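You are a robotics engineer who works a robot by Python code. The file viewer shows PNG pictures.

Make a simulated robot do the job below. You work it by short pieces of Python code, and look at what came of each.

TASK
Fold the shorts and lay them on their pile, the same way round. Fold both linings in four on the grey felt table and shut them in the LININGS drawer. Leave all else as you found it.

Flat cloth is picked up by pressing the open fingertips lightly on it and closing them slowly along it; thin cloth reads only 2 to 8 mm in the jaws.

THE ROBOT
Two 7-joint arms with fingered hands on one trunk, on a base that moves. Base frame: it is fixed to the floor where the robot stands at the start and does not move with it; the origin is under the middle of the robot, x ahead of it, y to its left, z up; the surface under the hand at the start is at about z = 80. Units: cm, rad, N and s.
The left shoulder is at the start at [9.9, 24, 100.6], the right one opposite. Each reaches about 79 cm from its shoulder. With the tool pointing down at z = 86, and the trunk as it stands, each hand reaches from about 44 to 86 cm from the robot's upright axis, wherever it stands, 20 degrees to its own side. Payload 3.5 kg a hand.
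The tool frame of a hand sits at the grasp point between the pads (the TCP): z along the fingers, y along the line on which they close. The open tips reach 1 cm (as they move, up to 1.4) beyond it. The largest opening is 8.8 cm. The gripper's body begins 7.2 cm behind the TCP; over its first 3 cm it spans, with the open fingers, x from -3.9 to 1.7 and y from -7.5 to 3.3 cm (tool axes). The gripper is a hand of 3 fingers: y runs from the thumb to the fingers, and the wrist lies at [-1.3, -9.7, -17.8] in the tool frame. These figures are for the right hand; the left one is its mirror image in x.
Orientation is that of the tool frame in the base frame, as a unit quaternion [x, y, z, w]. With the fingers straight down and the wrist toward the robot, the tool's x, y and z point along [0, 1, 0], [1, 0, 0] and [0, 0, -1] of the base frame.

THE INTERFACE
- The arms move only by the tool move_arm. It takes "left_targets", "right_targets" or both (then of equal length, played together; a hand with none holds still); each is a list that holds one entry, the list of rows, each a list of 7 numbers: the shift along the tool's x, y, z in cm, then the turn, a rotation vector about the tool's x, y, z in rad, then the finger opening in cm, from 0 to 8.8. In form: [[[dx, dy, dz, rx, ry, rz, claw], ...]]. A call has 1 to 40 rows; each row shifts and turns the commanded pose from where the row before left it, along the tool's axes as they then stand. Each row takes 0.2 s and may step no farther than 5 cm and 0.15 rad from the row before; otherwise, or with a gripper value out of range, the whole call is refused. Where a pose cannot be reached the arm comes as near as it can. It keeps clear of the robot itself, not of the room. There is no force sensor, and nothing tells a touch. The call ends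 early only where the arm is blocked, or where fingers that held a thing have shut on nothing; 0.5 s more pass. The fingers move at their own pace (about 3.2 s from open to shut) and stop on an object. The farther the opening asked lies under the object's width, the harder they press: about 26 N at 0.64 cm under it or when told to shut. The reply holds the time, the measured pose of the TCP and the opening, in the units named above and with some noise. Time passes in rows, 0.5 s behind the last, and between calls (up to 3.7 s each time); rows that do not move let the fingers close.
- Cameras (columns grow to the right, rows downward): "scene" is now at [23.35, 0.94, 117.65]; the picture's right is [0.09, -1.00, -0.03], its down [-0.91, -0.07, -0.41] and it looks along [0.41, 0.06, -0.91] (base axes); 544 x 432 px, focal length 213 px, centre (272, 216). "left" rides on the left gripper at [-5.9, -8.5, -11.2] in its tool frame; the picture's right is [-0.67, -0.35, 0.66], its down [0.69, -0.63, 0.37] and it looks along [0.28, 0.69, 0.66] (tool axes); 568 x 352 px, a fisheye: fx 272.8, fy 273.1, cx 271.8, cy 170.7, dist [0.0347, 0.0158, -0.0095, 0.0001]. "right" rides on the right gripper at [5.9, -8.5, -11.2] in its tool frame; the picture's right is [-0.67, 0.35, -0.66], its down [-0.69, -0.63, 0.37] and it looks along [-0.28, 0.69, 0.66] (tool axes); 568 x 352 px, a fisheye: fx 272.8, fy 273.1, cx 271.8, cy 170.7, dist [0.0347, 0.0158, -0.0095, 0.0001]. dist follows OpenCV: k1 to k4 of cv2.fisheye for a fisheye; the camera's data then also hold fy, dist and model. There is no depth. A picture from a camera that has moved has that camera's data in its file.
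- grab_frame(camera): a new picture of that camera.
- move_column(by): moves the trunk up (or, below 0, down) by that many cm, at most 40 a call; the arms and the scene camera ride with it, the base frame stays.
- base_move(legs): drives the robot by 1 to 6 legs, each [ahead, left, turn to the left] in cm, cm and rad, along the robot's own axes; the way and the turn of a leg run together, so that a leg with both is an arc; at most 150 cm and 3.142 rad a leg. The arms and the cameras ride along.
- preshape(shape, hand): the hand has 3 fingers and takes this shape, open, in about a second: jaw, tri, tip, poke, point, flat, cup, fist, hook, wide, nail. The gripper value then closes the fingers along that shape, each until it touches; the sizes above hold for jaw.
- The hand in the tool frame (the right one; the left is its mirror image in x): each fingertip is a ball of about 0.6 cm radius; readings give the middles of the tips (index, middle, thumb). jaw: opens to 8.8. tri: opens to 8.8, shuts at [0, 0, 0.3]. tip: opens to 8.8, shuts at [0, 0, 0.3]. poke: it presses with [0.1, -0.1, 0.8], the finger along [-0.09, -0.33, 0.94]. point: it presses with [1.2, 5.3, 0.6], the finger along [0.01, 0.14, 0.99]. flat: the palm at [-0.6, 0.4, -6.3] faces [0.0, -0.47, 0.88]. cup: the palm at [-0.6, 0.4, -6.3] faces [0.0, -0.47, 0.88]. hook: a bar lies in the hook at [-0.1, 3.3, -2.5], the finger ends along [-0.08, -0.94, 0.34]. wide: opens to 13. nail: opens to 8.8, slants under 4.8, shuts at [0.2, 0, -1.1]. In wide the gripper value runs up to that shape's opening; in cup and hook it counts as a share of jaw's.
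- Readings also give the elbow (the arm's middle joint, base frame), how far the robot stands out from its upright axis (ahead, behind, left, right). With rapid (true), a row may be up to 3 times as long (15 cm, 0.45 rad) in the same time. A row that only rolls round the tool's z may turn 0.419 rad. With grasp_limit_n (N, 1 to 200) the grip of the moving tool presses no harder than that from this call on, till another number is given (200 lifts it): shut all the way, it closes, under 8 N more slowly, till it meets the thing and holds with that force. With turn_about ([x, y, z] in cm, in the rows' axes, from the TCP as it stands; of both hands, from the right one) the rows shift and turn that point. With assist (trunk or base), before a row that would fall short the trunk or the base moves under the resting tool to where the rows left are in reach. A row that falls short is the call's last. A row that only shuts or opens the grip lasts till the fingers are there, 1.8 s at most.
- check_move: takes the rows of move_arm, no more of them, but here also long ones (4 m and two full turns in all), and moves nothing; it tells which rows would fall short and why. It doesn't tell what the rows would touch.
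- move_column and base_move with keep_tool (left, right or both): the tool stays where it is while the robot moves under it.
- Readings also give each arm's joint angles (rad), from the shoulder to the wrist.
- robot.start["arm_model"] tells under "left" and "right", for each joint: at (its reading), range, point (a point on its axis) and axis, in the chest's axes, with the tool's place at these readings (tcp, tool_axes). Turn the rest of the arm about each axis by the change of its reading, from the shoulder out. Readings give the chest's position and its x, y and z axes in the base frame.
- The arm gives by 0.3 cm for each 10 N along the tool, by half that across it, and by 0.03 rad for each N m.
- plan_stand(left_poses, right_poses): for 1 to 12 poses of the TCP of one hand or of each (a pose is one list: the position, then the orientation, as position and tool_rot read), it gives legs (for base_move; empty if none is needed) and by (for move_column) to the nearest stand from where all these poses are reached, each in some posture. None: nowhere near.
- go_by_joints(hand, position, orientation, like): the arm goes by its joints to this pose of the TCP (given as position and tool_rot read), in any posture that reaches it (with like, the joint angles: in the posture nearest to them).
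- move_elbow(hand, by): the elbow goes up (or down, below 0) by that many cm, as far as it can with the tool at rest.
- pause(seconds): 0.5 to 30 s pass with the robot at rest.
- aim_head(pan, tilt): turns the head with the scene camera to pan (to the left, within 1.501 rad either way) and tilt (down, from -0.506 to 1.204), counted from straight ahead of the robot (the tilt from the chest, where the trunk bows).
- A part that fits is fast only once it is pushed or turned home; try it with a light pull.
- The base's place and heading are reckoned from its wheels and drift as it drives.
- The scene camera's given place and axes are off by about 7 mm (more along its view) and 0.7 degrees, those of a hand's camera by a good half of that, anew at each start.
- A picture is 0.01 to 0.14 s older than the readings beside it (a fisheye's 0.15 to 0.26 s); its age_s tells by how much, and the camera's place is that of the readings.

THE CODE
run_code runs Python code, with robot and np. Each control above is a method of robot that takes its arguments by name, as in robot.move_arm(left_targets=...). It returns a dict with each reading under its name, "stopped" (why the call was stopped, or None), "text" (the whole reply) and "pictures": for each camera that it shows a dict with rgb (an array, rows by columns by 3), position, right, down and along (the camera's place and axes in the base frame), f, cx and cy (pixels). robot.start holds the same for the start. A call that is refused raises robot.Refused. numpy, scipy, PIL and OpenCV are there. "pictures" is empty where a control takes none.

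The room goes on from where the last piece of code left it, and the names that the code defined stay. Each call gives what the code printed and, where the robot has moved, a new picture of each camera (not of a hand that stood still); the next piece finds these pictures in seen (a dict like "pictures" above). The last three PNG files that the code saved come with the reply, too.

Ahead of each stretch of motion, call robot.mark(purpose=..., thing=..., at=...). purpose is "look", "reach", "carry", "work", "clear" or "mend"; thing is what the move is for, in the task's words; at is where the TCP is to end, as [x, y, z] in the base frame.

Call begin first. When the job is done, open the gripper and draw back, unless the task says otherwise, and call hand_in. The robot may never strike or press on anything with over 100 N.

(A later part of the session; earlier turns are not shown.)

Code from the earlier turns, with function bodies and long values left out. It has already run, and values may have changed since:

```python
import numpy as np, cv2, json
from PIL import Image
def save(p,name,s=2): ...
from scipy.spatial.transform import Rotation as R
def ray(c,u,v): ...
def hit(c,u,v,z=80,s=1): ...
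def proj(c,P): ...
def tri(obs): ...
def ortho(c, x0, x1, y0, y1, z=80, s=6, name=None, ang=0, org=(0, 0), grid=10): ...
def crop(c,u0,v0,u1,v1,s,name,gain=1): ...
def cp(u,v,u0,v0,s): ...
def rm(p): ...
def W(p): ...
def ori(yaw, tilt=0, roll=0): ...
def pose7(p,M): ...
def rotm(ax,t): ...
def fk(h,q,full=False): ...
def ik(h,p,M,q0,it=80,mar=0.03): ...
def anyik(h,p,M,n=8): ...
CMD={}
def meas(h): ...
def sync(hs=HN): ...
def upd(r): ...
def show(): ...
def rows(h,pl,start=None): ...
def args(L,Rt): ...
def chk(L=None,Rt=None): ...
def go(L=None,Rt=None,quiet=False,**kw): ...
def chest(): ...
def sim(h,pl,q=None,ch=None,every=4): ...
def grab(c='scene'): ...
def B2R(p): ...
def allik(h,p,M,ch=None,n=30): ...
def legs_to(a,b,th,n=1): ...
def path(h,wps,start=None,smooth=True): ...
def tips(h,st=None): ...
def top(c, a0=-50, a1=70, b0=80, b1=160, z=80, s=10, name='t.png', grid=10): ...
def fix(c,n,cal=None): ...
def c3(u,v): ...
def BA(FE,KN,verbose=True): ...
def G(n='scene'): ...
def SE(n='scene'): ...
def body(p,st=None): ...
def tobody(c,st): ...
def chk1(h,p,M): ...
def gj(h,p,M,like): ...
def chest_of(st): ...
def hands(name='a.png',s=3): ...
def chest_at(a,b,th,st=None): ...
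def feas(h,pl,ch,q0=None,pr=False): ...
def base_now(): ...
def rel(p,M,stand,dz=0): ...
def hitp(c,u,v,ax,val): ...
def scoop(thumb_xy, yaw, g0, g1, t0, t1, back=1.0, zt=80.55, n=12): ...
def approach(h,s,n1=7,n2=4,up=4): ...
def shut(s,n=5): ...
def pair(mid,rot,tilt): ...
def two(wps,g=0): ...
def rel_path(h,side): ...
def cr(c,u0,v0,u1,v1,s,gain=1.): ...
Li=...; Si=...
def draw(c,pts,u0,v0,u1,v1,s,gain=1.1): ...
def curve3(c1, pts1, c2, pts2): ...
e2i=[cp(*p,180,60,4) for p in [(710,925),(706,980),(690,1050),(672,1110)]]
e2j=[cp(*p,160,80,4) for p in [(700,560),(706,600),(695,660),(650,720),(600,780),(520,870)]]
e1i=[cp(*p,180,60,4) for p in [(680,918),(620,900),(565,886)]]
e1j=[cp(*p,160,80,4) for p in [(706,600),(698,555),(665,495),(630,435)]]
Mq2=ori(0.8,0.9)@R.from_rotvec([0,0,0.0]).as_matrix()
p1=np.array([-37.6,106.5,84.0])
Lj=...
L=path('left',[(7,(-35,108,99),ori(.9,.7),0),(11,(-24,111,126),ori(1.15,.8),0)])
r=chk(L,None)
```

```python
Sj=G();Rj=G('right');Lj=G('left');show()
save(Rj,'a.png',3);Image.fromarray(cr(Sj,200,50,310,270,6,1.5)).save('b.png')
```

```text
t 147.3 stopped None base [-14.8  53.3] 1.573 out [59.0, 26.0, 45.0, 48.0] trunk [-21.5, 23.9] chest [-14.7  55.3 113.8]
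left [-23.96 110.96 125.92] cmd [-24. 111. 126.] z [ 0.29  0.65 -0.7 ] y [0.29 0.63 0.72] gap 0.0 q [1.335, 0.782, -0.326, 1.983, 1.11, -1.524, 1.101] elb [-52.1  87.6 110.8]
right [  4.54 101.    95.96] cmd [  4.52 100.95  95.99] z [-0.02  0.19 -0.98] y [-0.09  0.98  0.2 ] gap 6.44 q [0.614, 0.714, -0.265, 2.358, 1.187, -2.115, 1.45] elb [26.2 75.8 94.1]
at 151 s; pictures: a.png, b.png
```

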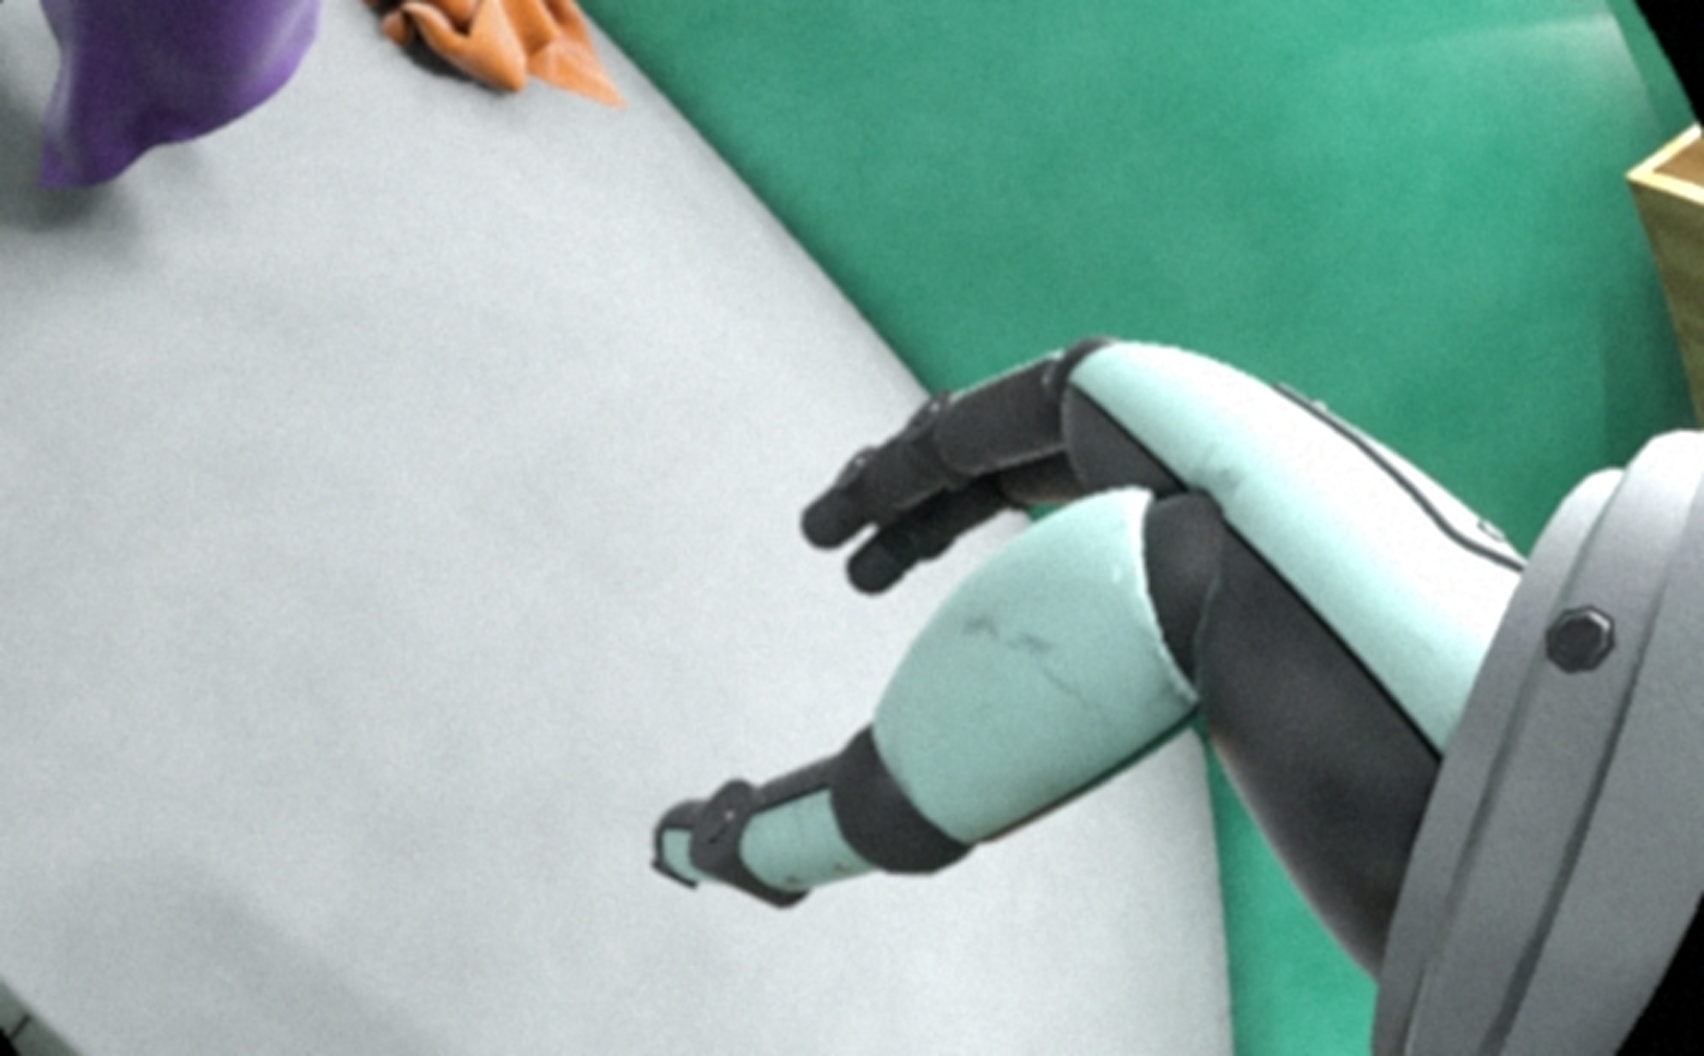

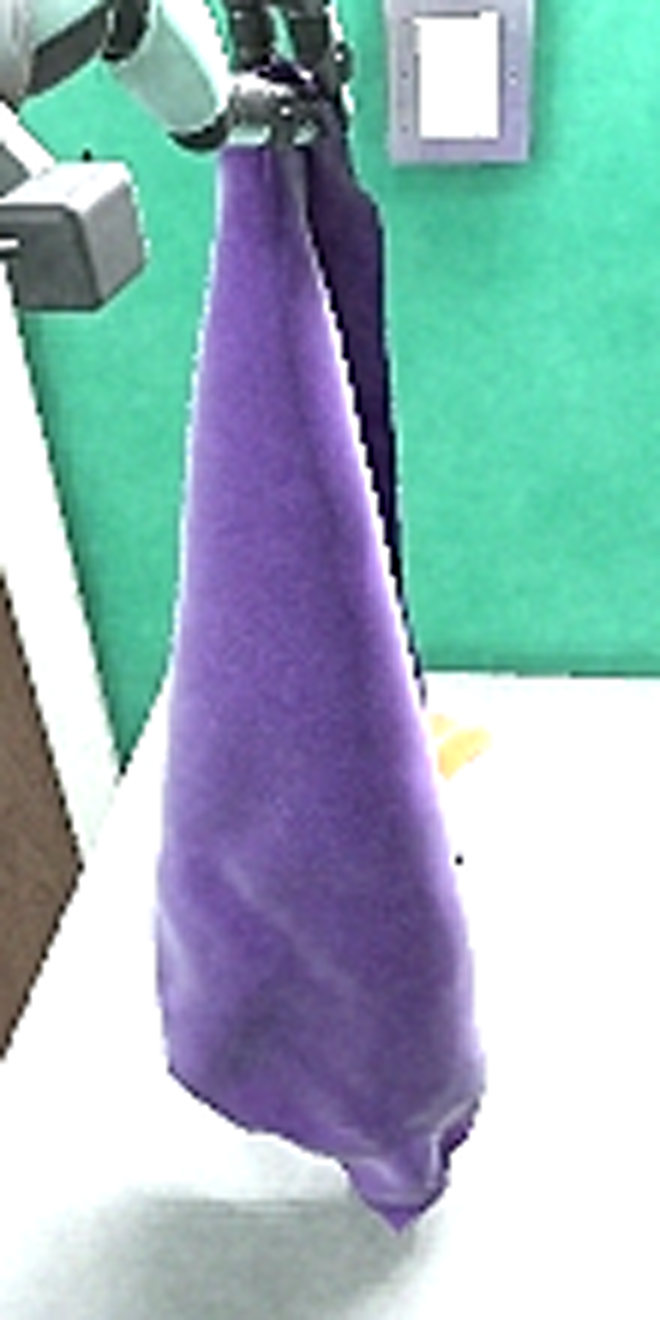

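```python
X,e=tri([(Sj,*cp(400,1232,200,50,6)),(Rj,*c3(42,185))]);print(rm(X),e)
robot.mark(purpose="reach",thing="purple lining",at=list(W([-4,108,99])))
L=path('left',[(13,(-20,109,128),ori(-0.2,.7),0)])
Rt=path('right',[(13,(-2,108,99),ori(2.75,.75),6)])
r=chk(L,Rt)
if 'every row' in r['text']:
    go(L,Rt);robot.pause(seconds=1);Sj=G();Rj=G('right');Lj=G('left')
    save(Rj,'a.png',3);Image.fromarray(cr(Sj,200,30,360,270,6,1.3)).save('b.png')
```

```text
[-21.8 104.   81.9] [array([-0. ,  0.3]), array([ 0.5, -0.5])]
left_targets 13 maxstep 0.51 0.104
right_targets 13 maxstep 1.04 0.093
every row is in reach
left fingertips at the last pose, as now bent (base frame): [[23.0, 107.4, 128.2], [22.9, 109.4, 127.8], [22.7, 108.2, 128.4]]
right fingertips at the last pose, as now bent (base frame): [[36.4, 102.5, 101.2], [37.5, 103.6, 101.2], [40.6, 99.1, 96.4]]
t 155.2 stopped None base [-14.8  53.3] 1.573 out [66.0, 26.0, 35.0, 46.0] trunk [-21.5, 23.9] chest [-14.7  55.4 113.8]
left [-20.03 109.01 128.03] cmd [-20. 109. 128.] z [ 0.63 -0.13 -0.76] y [ 0.75 -0.15  0.64] gap 0.0 q [1.689, 0.539, -0.192, 0.805, 2.716, -2.049, -0.175] elb [-42.7  90.8 118.6]
right [ -1.96 108.09  99.03] cmd [ -2. 108.  99.] z [-0.63  0.26 -0.73] y [-0.68  0.28  0.68] gap 6.44 q [0.642, 0.602, -0.065, 1.724, 2.012, -1.243, -0.456] elb [23.8 77.  93. ]
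at 157 s; pictures: scene, right, left, a.png, b.png
```

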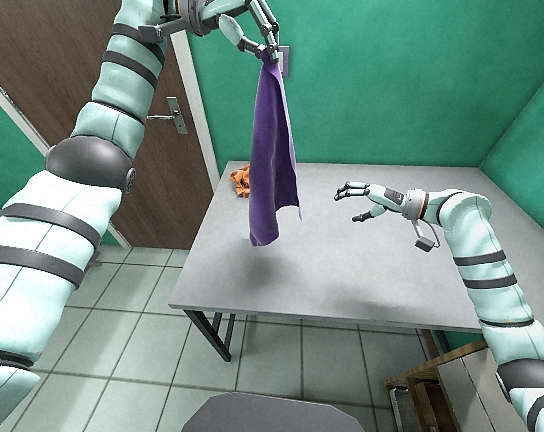

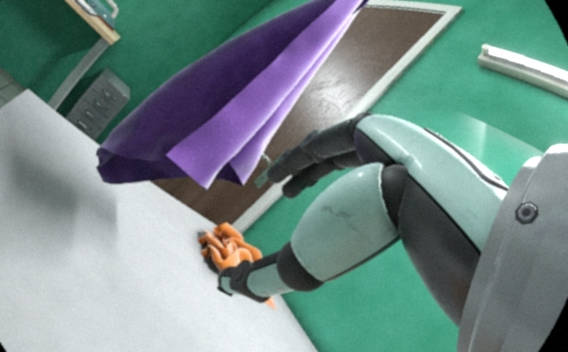

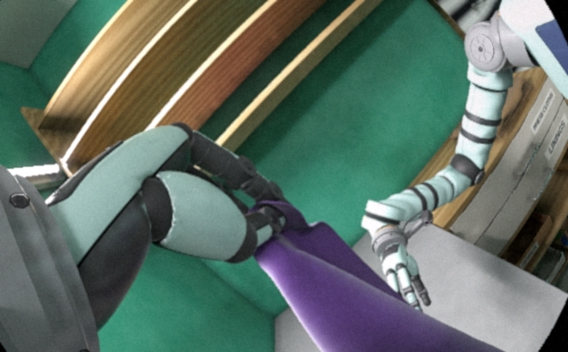

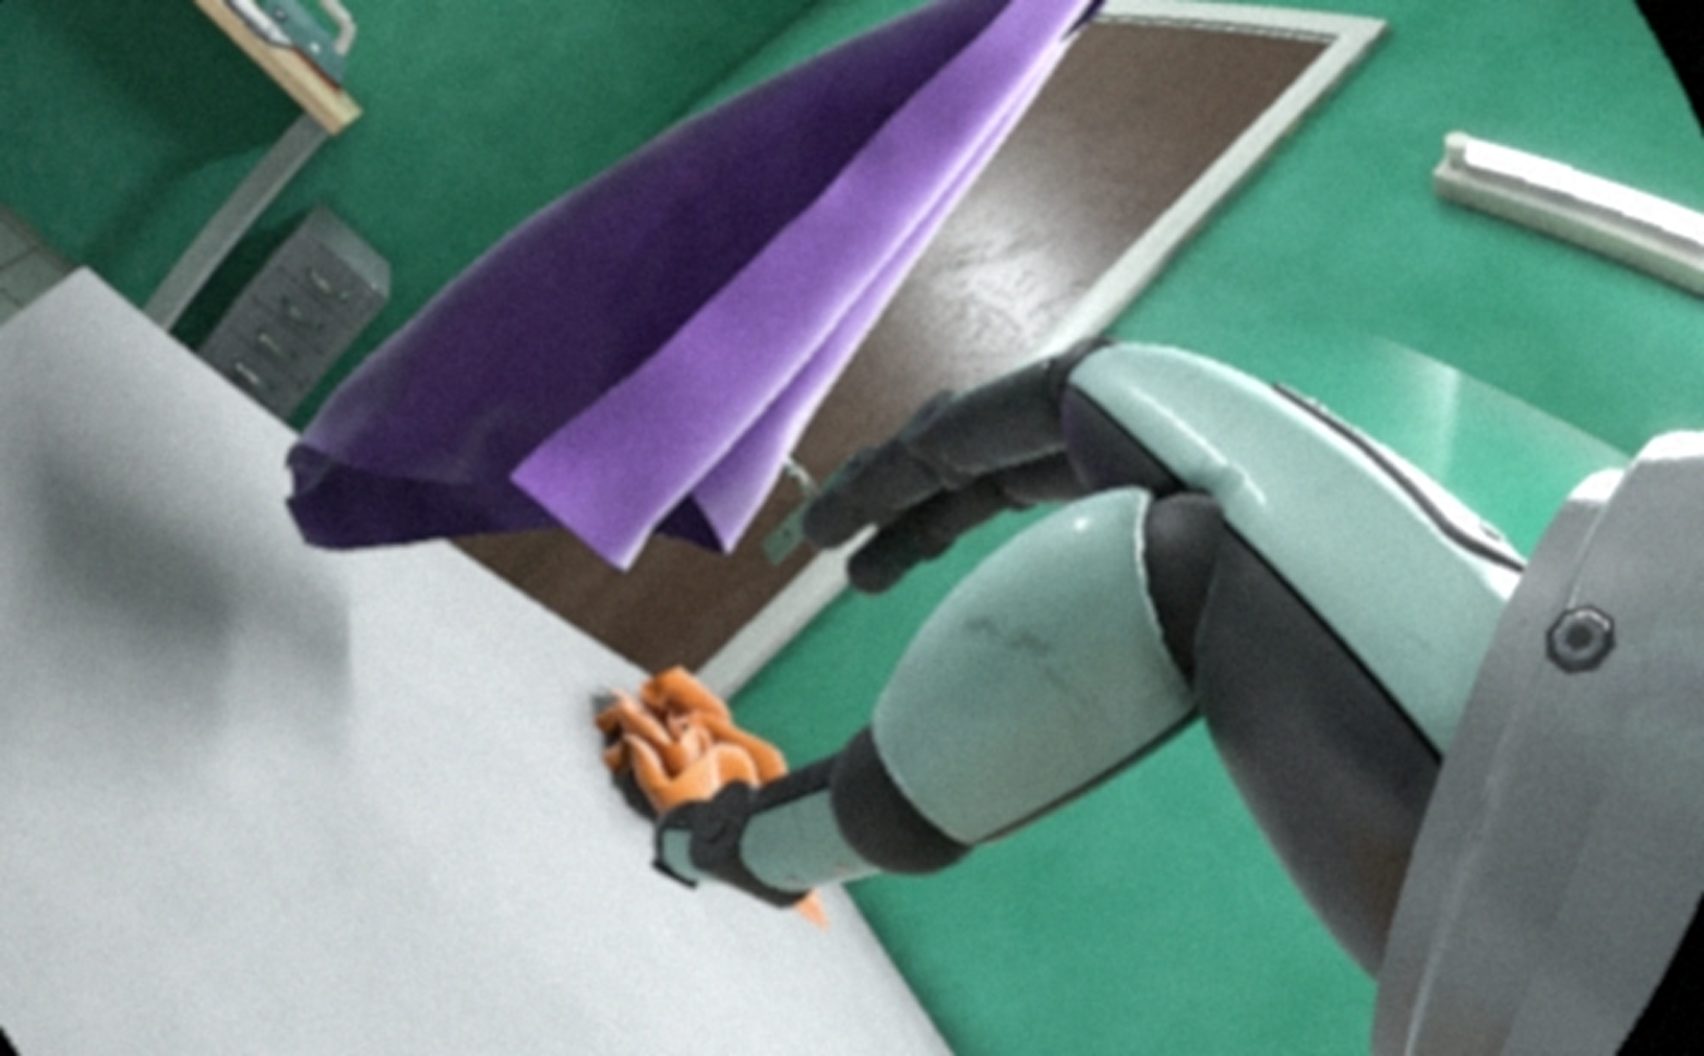

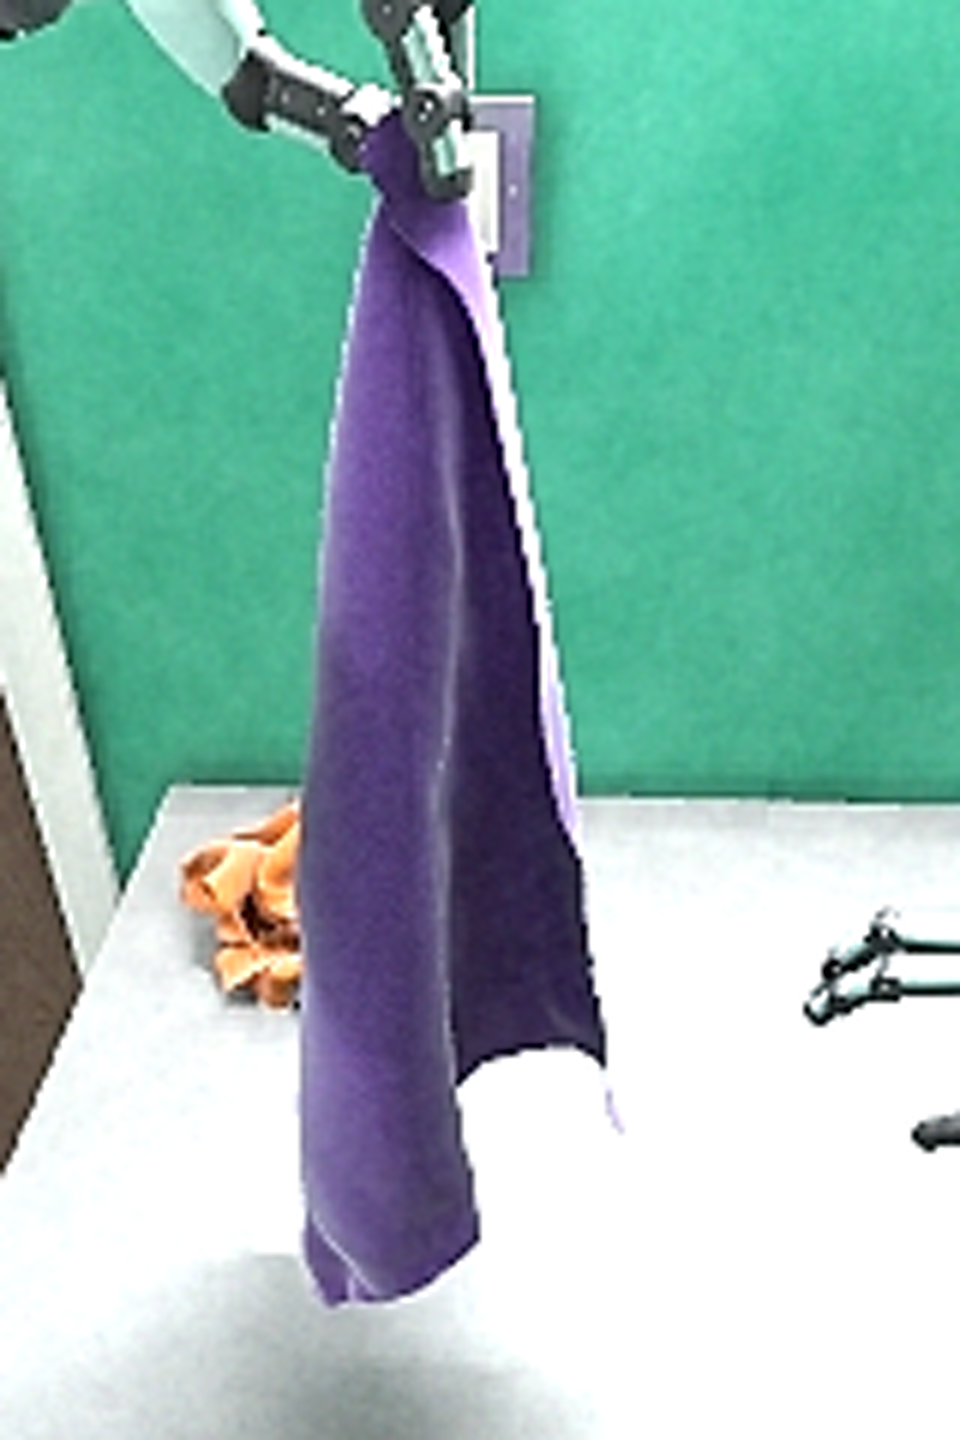

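```python
Cn,e=tri([(Sj,*cp(622,1132,200,30,6)),(Rj,*c3(513,476))]);print(rm(Cn),e, np.linalg.norm(rm(Cn)-CMD['left'][0]))
X,e=tri([(Sj,*cp(603,1060,200,30,6)),(Rj,*c3(625,568))]);print(rm(X),e)
X,e=tri([(Sj,*cp(332,1303,200,30,6)),(Rj,*c3(288,500))]);print(rm(X),e)
def frame(z,y):
    z=np.array(z,float);z/=np.linalg.norm(z);y=np.array(y,float);y-=z*(y@z);y/=np.linalg.norm(y);return np.stack([np.cross(y,z),y,z],1)
Ma=frame([-.35,.85,-.35],[1,.3,0]);print(Ma)
c=rm(Cn)
for M in (Ma,frame([-.4,.9,0],[1,.3,0]),frame([-.5,.6,-.6],[1,.3,0])):
    print(chk1('right',c+[0,1.5,1.5],M).split('\n')[0][:250])
    o=allik('right',c+[0,1.5,1.5],M,ch=chest(),n=10)
    for q,el in o: print('  ',np.round(q,2),np.round(el))
```

```text
[-12.3 106.1  96. ] [array([-0.2,  0.9]), array([ 2.6, -0.1])] 33.04088376542006
[-13.2 111.2  95.5] [array([-0.,  0.]), array([ 0., -0.])]
[-24.9 104.1  85.3] [array([0. , 0.2]), array([ 0.5, -0. ])]
[[-0.10268734  0.92889199 -0.35583   ]
 [ 0.34229113  0.36887228  0.86415857]
 [ 0.93396579 -0.03305931 -0.35583   ]]
every row is in reach
   [ 0.69  0.06 -0.71  1.92 -0.08 -2.02  2.97] [ 7. 77. 88.]
   [ 1.24  0.47 -1.25  1.95  2.    2.58 -1.19] [ 14.  88. 102.]
   [ 0.91  0.29 -0.92  1.94  1.79  2.33 -1.43] [12. 83. 93.]
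   [ 0.4  -0.37 -0.44  1.91 -0.64 -1.44  2.38] [-4. 67. 87.]
   [ 2.29  0.22 -2.29  1.93 -2.79  1.75  0.42] [ -1.  87. 128.]
   [ 1.54  0.53 -1.55  1.95  1.24 -2.53 -1.92] [ 13.  91. 111.]
every row is in reach
   [ 0.45 -0.02 -0.66  1.85 -0.76 -1.37  2.97] [ 6. 70. 85.]
   [ 1.28  0.49 -1.5   1.88  1.77  2.5  -0.79] [ 14.  89. 103.]
   [ 0.45 -0.02 -0.66  1.85 -0.76 -1.37  2.97] [ 6. 70. 85.]
   [ 1.09  0.45 -1.31  1.88  0.27 -2.31 -2.29] [15. 86. 98.]
every row is in reach
   [ 2.    0.67 -1.88  2.01 -2.83  1.62 -0.17] [ 13.  90. 125.]
   [ 1.38  0.65 -1.2   2.01  2.83  2.17 -0.97] [ 17.  90. 108.]
   [ 0.66 -0.2  -0.34  1.97  0.16 -2.08  2.44] [ 0. 75. 89.]
   [ 2.01  0.67 -1.89  2.01 -2.83  1.62 -0.16] [ 13.  90. 125.]
at 159 s; pictures: scene
```

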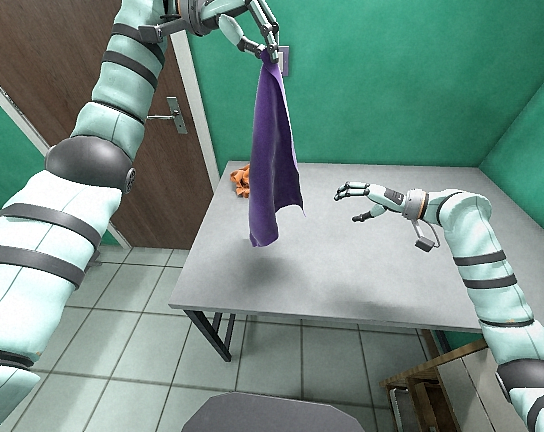

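```python
Ma=frame([-.57,.75,-.33],[.8,.6,0])
g_=np.array([-12.9,108.2,97.8])
Rt=path('right',[(7,(-3,103,99),R.from_matrix(CMD['right'][1]).as_matrix()@R.from_rotvec(.5*R.from_matrix(CMD['right'][1].T@Ma).as_rotvec()).as_matrix(),6.5),(7,g_+[1.5,-6.5,0],Ma,6.5)])
r=chk(None,Rt+[(g_+[.7,-3,0],Ma,6.5),(g_,Ma,6.5)])
sim('right',Rt)
if 'every row' in r['text']:
    go(None,Rt);Sj=G();Rj=G('right')
    Image.fromarray(draw(Rj,[g_,rm(Cn)],100,0,450,352,3)).save('a.png');Image.fromarray(draw(Sj,[g_,rm(Cn)],230,150,380,280,8)).save('b.png')
```

```text
right_targets 16 maxstep 3.59 0.139
every row is in reach
right fingertips at the last pose, as now bent (base frame): [[32.2, 106.6, 98.2], [32.3, 106.1, 96.7], [25.3, 104.4, 97.7]]
right 3 [ -2.4 105.   99. ] [ 0.38  0.48 -0.03  2.04  1.5  -0.87  0.06] err 0.0 elb [22. 70. 88.]
right 7 [ -3.6 102.7  98.9] [ 0.19  0.04 -0.01  2.28  0.82 -0.97  0.68] err 0.01 elb [10. 63. 83.]
right 11 [ -9.5 101.8  98.1] [ 0.04 -0.37 -0.33  2.29 -0.08 -0.97  1.31] err 0.0 elb [-2. 59. 85.]
right 13 [-11.4 101.7  97.8] [ 0.09 -0.37 -0.49  2.23 -0.41 -1.18  1.88] err 0.0 elb [-3. 60. 86.]
t 163.8 stopped None base [-14.8  53.3] 1.573 out [66.0, 26.0, 35.0, 32.0] trunk [-21.5, 23.9] chest [-14.9  55.3 113.8]
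left [-20.18 108.98 127.96] cmd [-20. 109. 128.] z [ 0.63 -0.12 -0.77] y [ 0.75 -0.15  0.64] gap 0.0 q [1.689, 0.538, -0.192, 0.801, 2.714, -2.049, -0.176] elb [-42.7  90.8 118.6]
right [-11.48 101.71  97.81] cmd [-11.4 101.7  97.8] z [-0.57  0.75 -0.33] y [0.8 0.6 0. ] gap 6.5 q [0.396, 0.093, -0.668, 2.257, -0.173, -1.67, 2.525] elb [ 9.2 68.9 84.5]
at 164 s; pictures: scene, right, a.png, b.png
```

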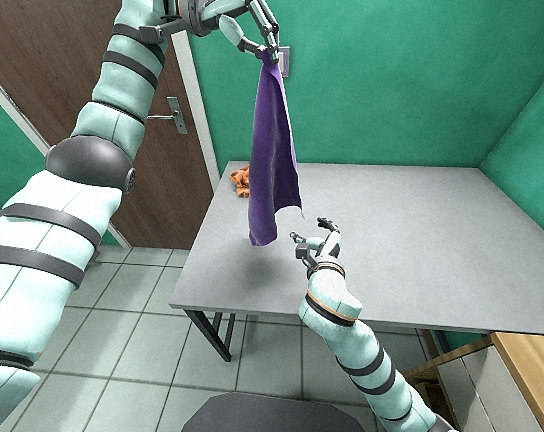

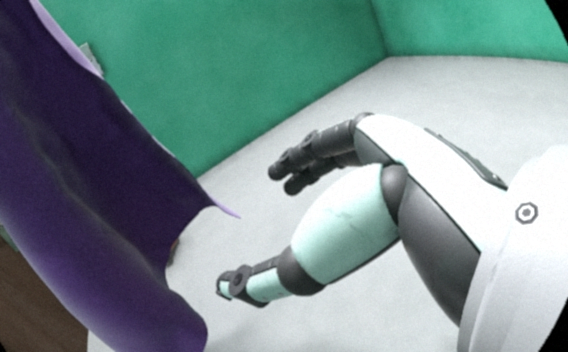

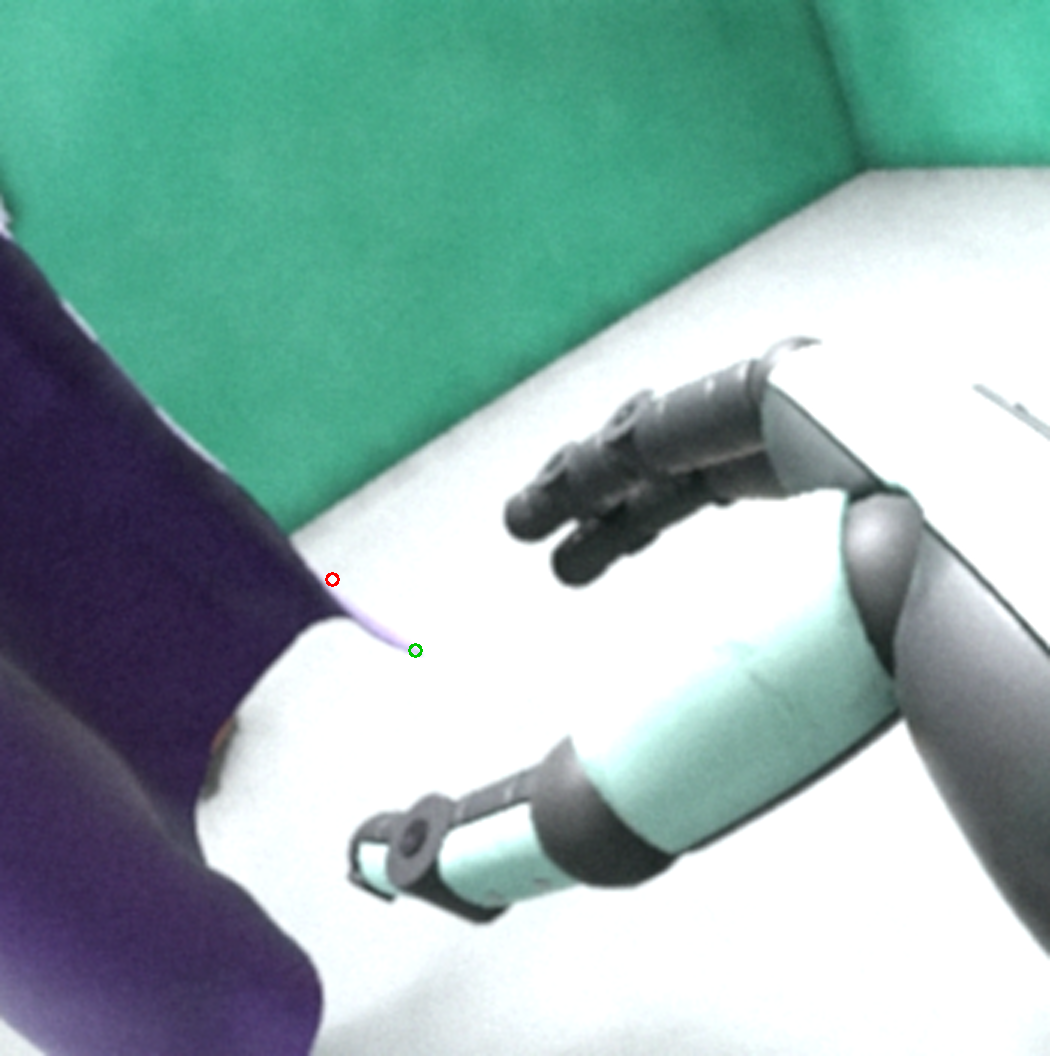

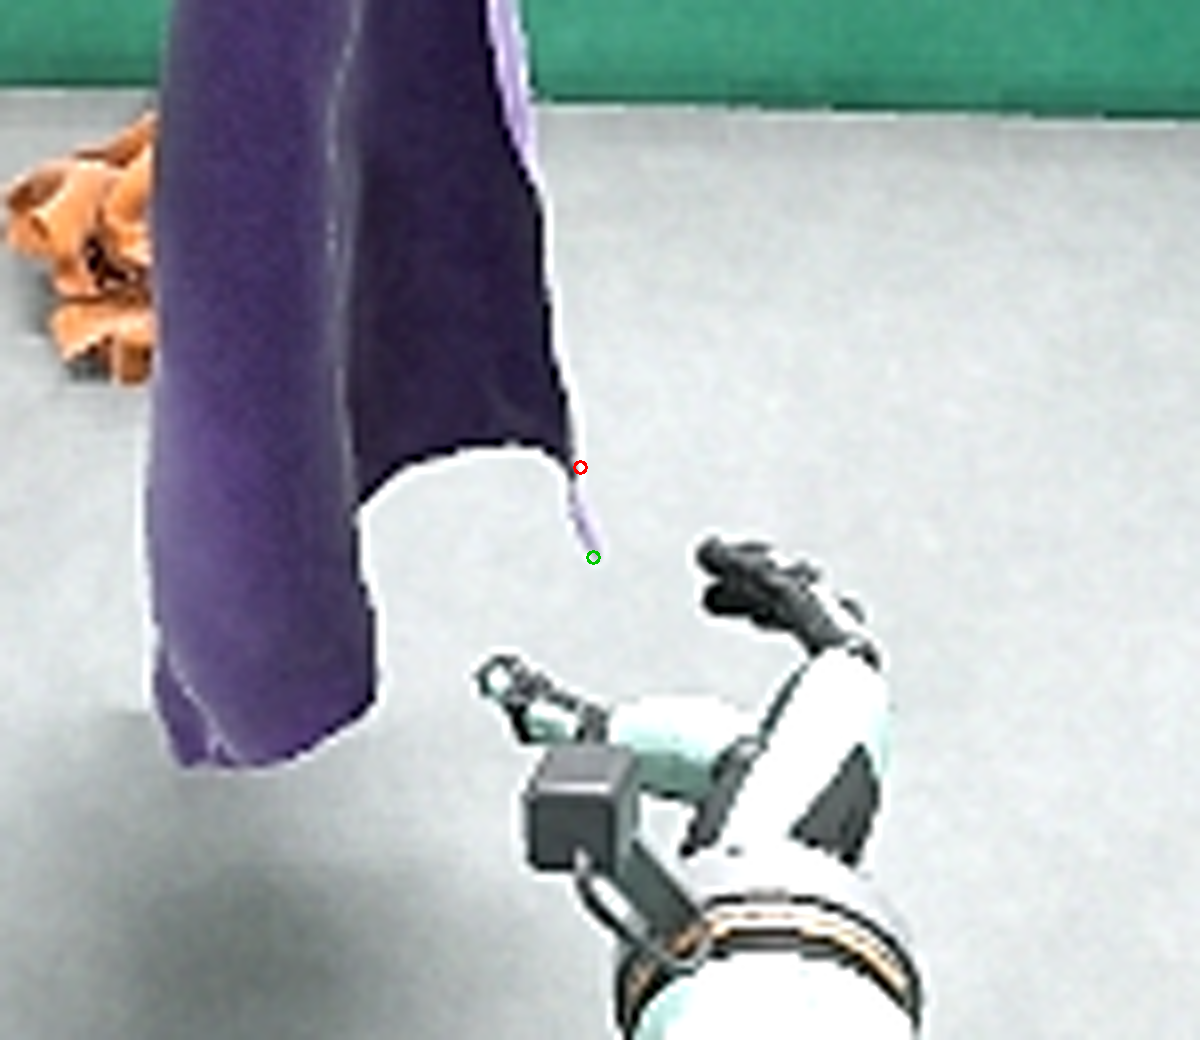

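```python
g_=np.array([-13.1,108.3,98.0])
Rt=path('right',[(5,g_,Ma,4.5),(9,g_,Ma,0),(2,None,None,0)])
go(None,Rt);Rj=G('right');Image.fromarray(cr(Rj,100,0,450,352,3,1.2)).save('a.png')
```

```text
t 168.5 stopped None base [-14.8  53.3] 1.573 out [66.0, 26.0, 35.0, 31.0] trunk [-21.5, 23.9] chest [-14.8  55.4 113.8]
left [-20.11 109.01 127.93] cmd [-20. 109. 128.] z [ 0.63 -0.13 -0.76] y [ 0.75 -0.15  0.64] gap 0.0 q [1.689, 0.538, -0.192, 0.805, 2.714, -2.047, -0.175] elb [-42.7  90.8 118.6]
right [-13.17 108.32  98.01] cmd [-13.1 108.3  98. ] z [-0.57  0.75 -0.33] y [0.8 0.6 0. ] gap 0.32 q [0.574, 0.082, -0.586, 2.026, -0.119, -1.588, 2.55] elb [ 8.3 74.  86.5]
at 169 s; pictures: scene, right, a.png
```

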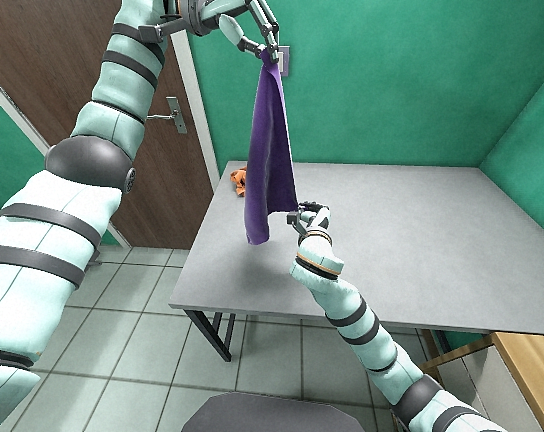

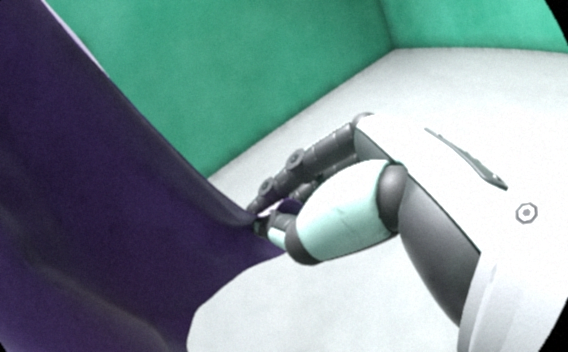

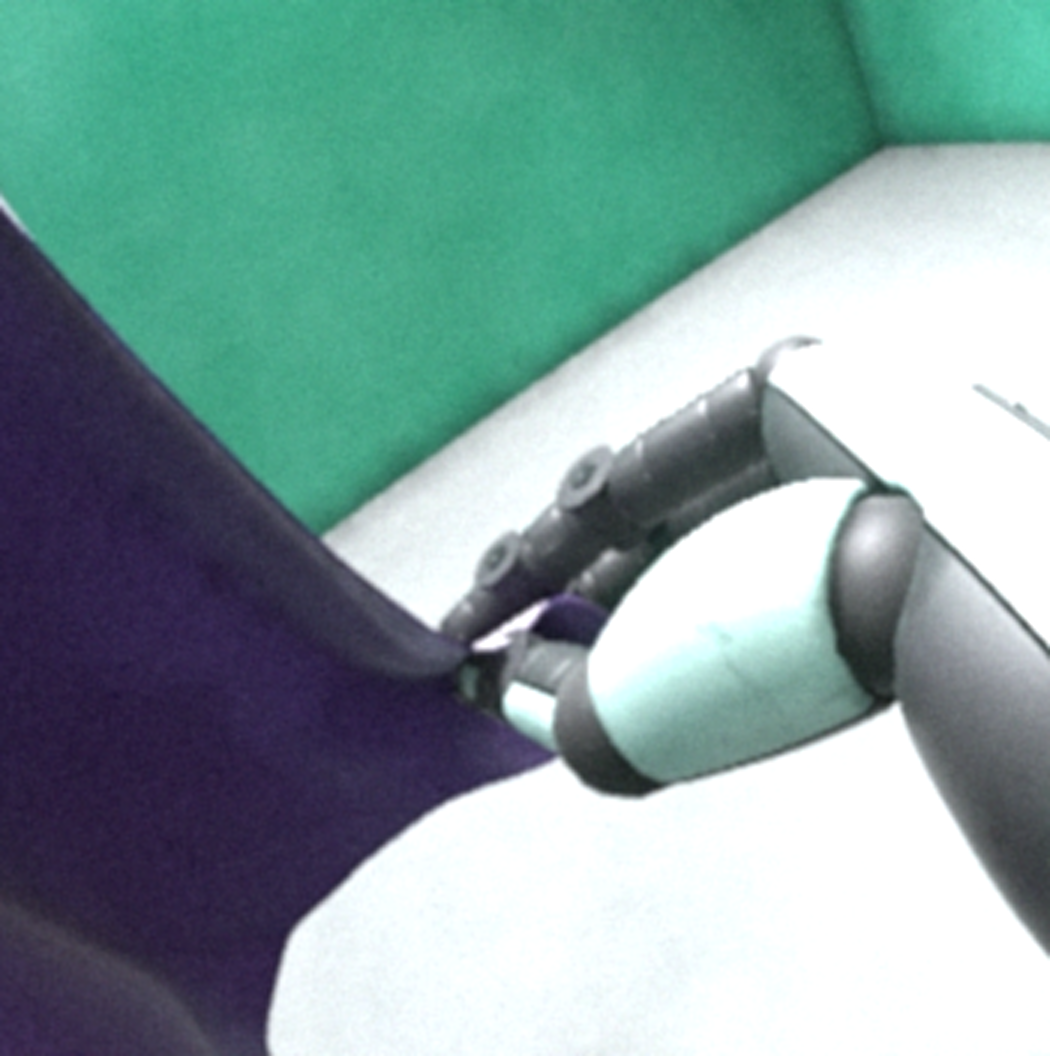

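```python
robot.mark(purpose="work",thing="purple lining",at=list(W([6,108,117])))
TA=0.035  # table axis in the drifted frame
L=path('left',[(8,(-23,108,124),ori(.55,.6),0),(9,(-23.5,107,117),ori(1.35,.4),0)])
MRe=ori(1.8,.4)
Rt=path('right',[(8,(-1,108,106),Ma@R.from_rotvec(.5*R.from_matrix(Ma.T@MRe).as_rotvec()).as_matrix(),0),(9,(6.3,108,117),MRe,0)])
print(np.round([np.linalg.norm(a[0]-b[0]) for a,b in zip(L,Rt)],1))
r=chk(L,Rt)
if 'every row' in r['text']:
    go(L,Rt);Sj=G();save(Sj,'a.png',3)
```

```text
[30.4 29.9 29.4 28.9 28.7 28.6 28.5 28.4 28.2 28.  27.9 28.  28.3 28.7
 29.2 29.6 29.8]
left_targets 17 maxstep 1.0 0.095
right_targets 17 maxstep 2.17 0.094
every row is in reach
left fingertips at the last pose, as now bent (base frame): [[19.5, 108.2, 116.9], [17.6, 108.3, 116.9], [18.9, 108.2, 117.4]]
right fingertips at the last pose, as now bent (base frame): [[46.1, 98.1, 117.0], [47.5, 98.0, 117.1], [46.6, 97.5, 117.0]]
t 172.9 stopped None base [-14.8  53.3] 1.573 out [58.0, 26.0, 45.0, 52.0] trunk [-21.5, 23.9] chest [-14.7  55.3 113.8]
left [-23.53 106.98 116.98] cmd [-23.5 107.  117. ] z [ 0.08  0.39 -0.92] y [0.21 0.9  0.39] gap 0.0 q [1.501, 0.901, -0.654, 2.059, 1.473, -1.948, 1.651] elb [-53.1  87.3 115.8]
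right [  6.25 108.05 116.97] cmd [  6.3 108.  117. ] z [-0.09  0.38 -0.92] y [-0.21  0.9   0.39] gap 0.27 q [1.141, 1.016, -0.201, 2.061, 1.545, -1.906, 1.271] elb [ 29.4  82.8 109.8]
at 173 s; pictures: scene, right, left, a.png
```

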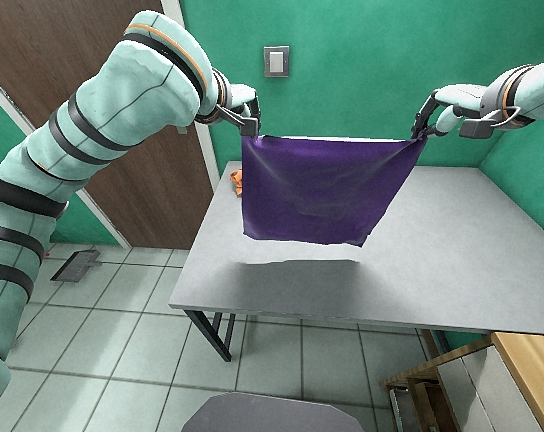

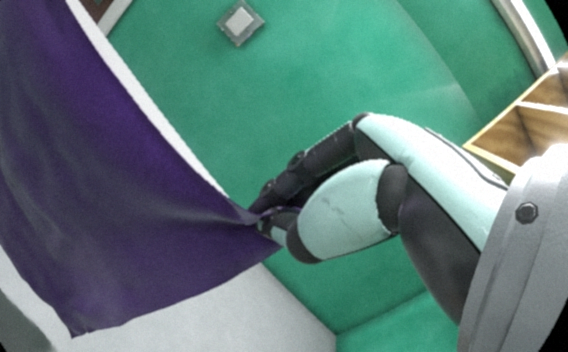

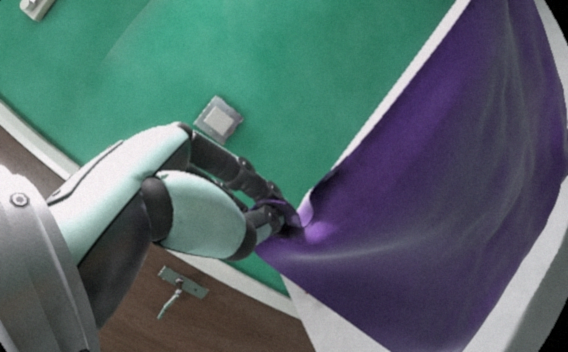

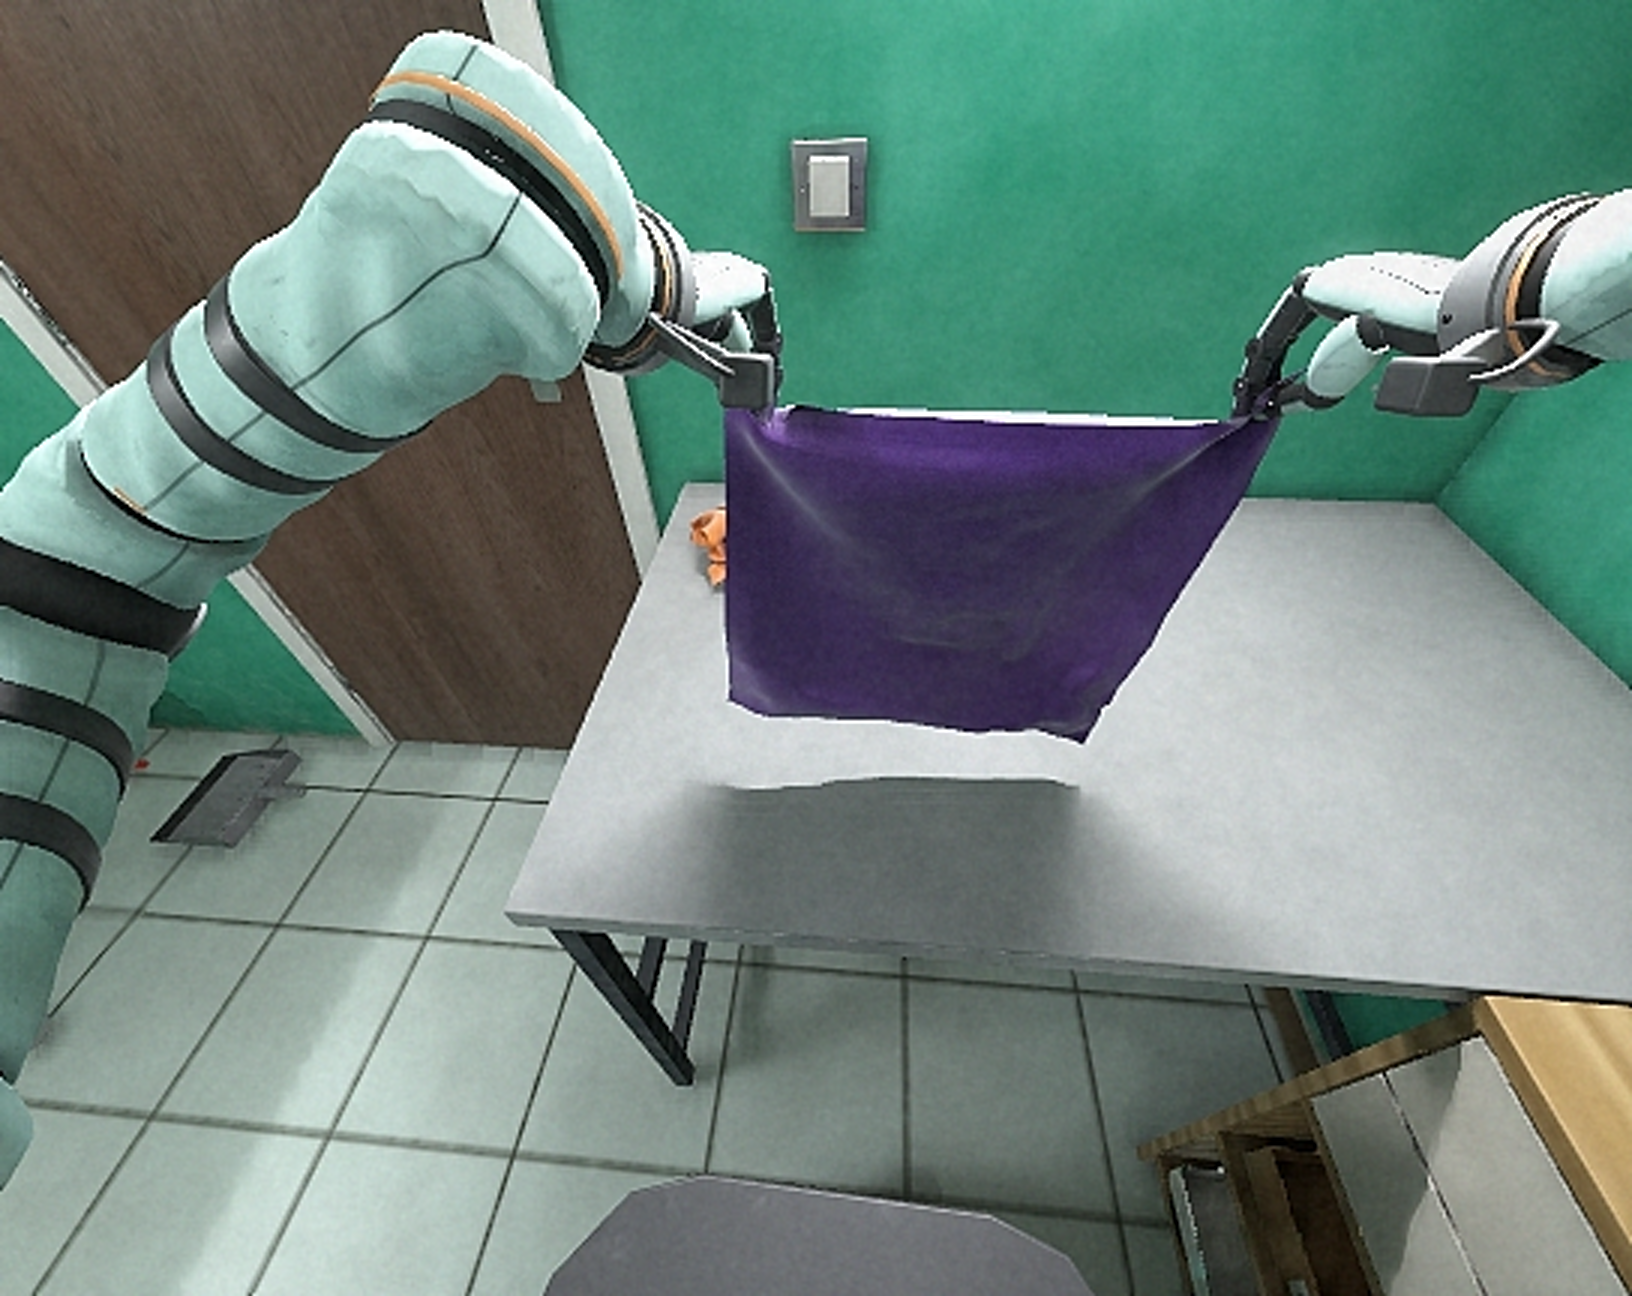

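```python
Sj=G();Rj=G('right');Lj=G('left')
def mask(c,kind):
    hsv=cv2.cvtColor(np.asarray(c['rgb']),cv2.COLOR_RGB2HSV);h,s,v=hsv[...,0],hsv[...,1],hsv[...,2]
    return ((h>120)&(h<155)&(s>60)) if kind=='p' else ((h>3)&(h<22)&(s>95)&(v>70))
Image.fromarray(cr(Sj,225,115,445,265,6,1.5)).save('a.png');Image.fromarray(cr(Rj,0,180,300,352,5,1.5)).save('b.png')
```

```text
at 175 s; pictures: a.png, b.png
```

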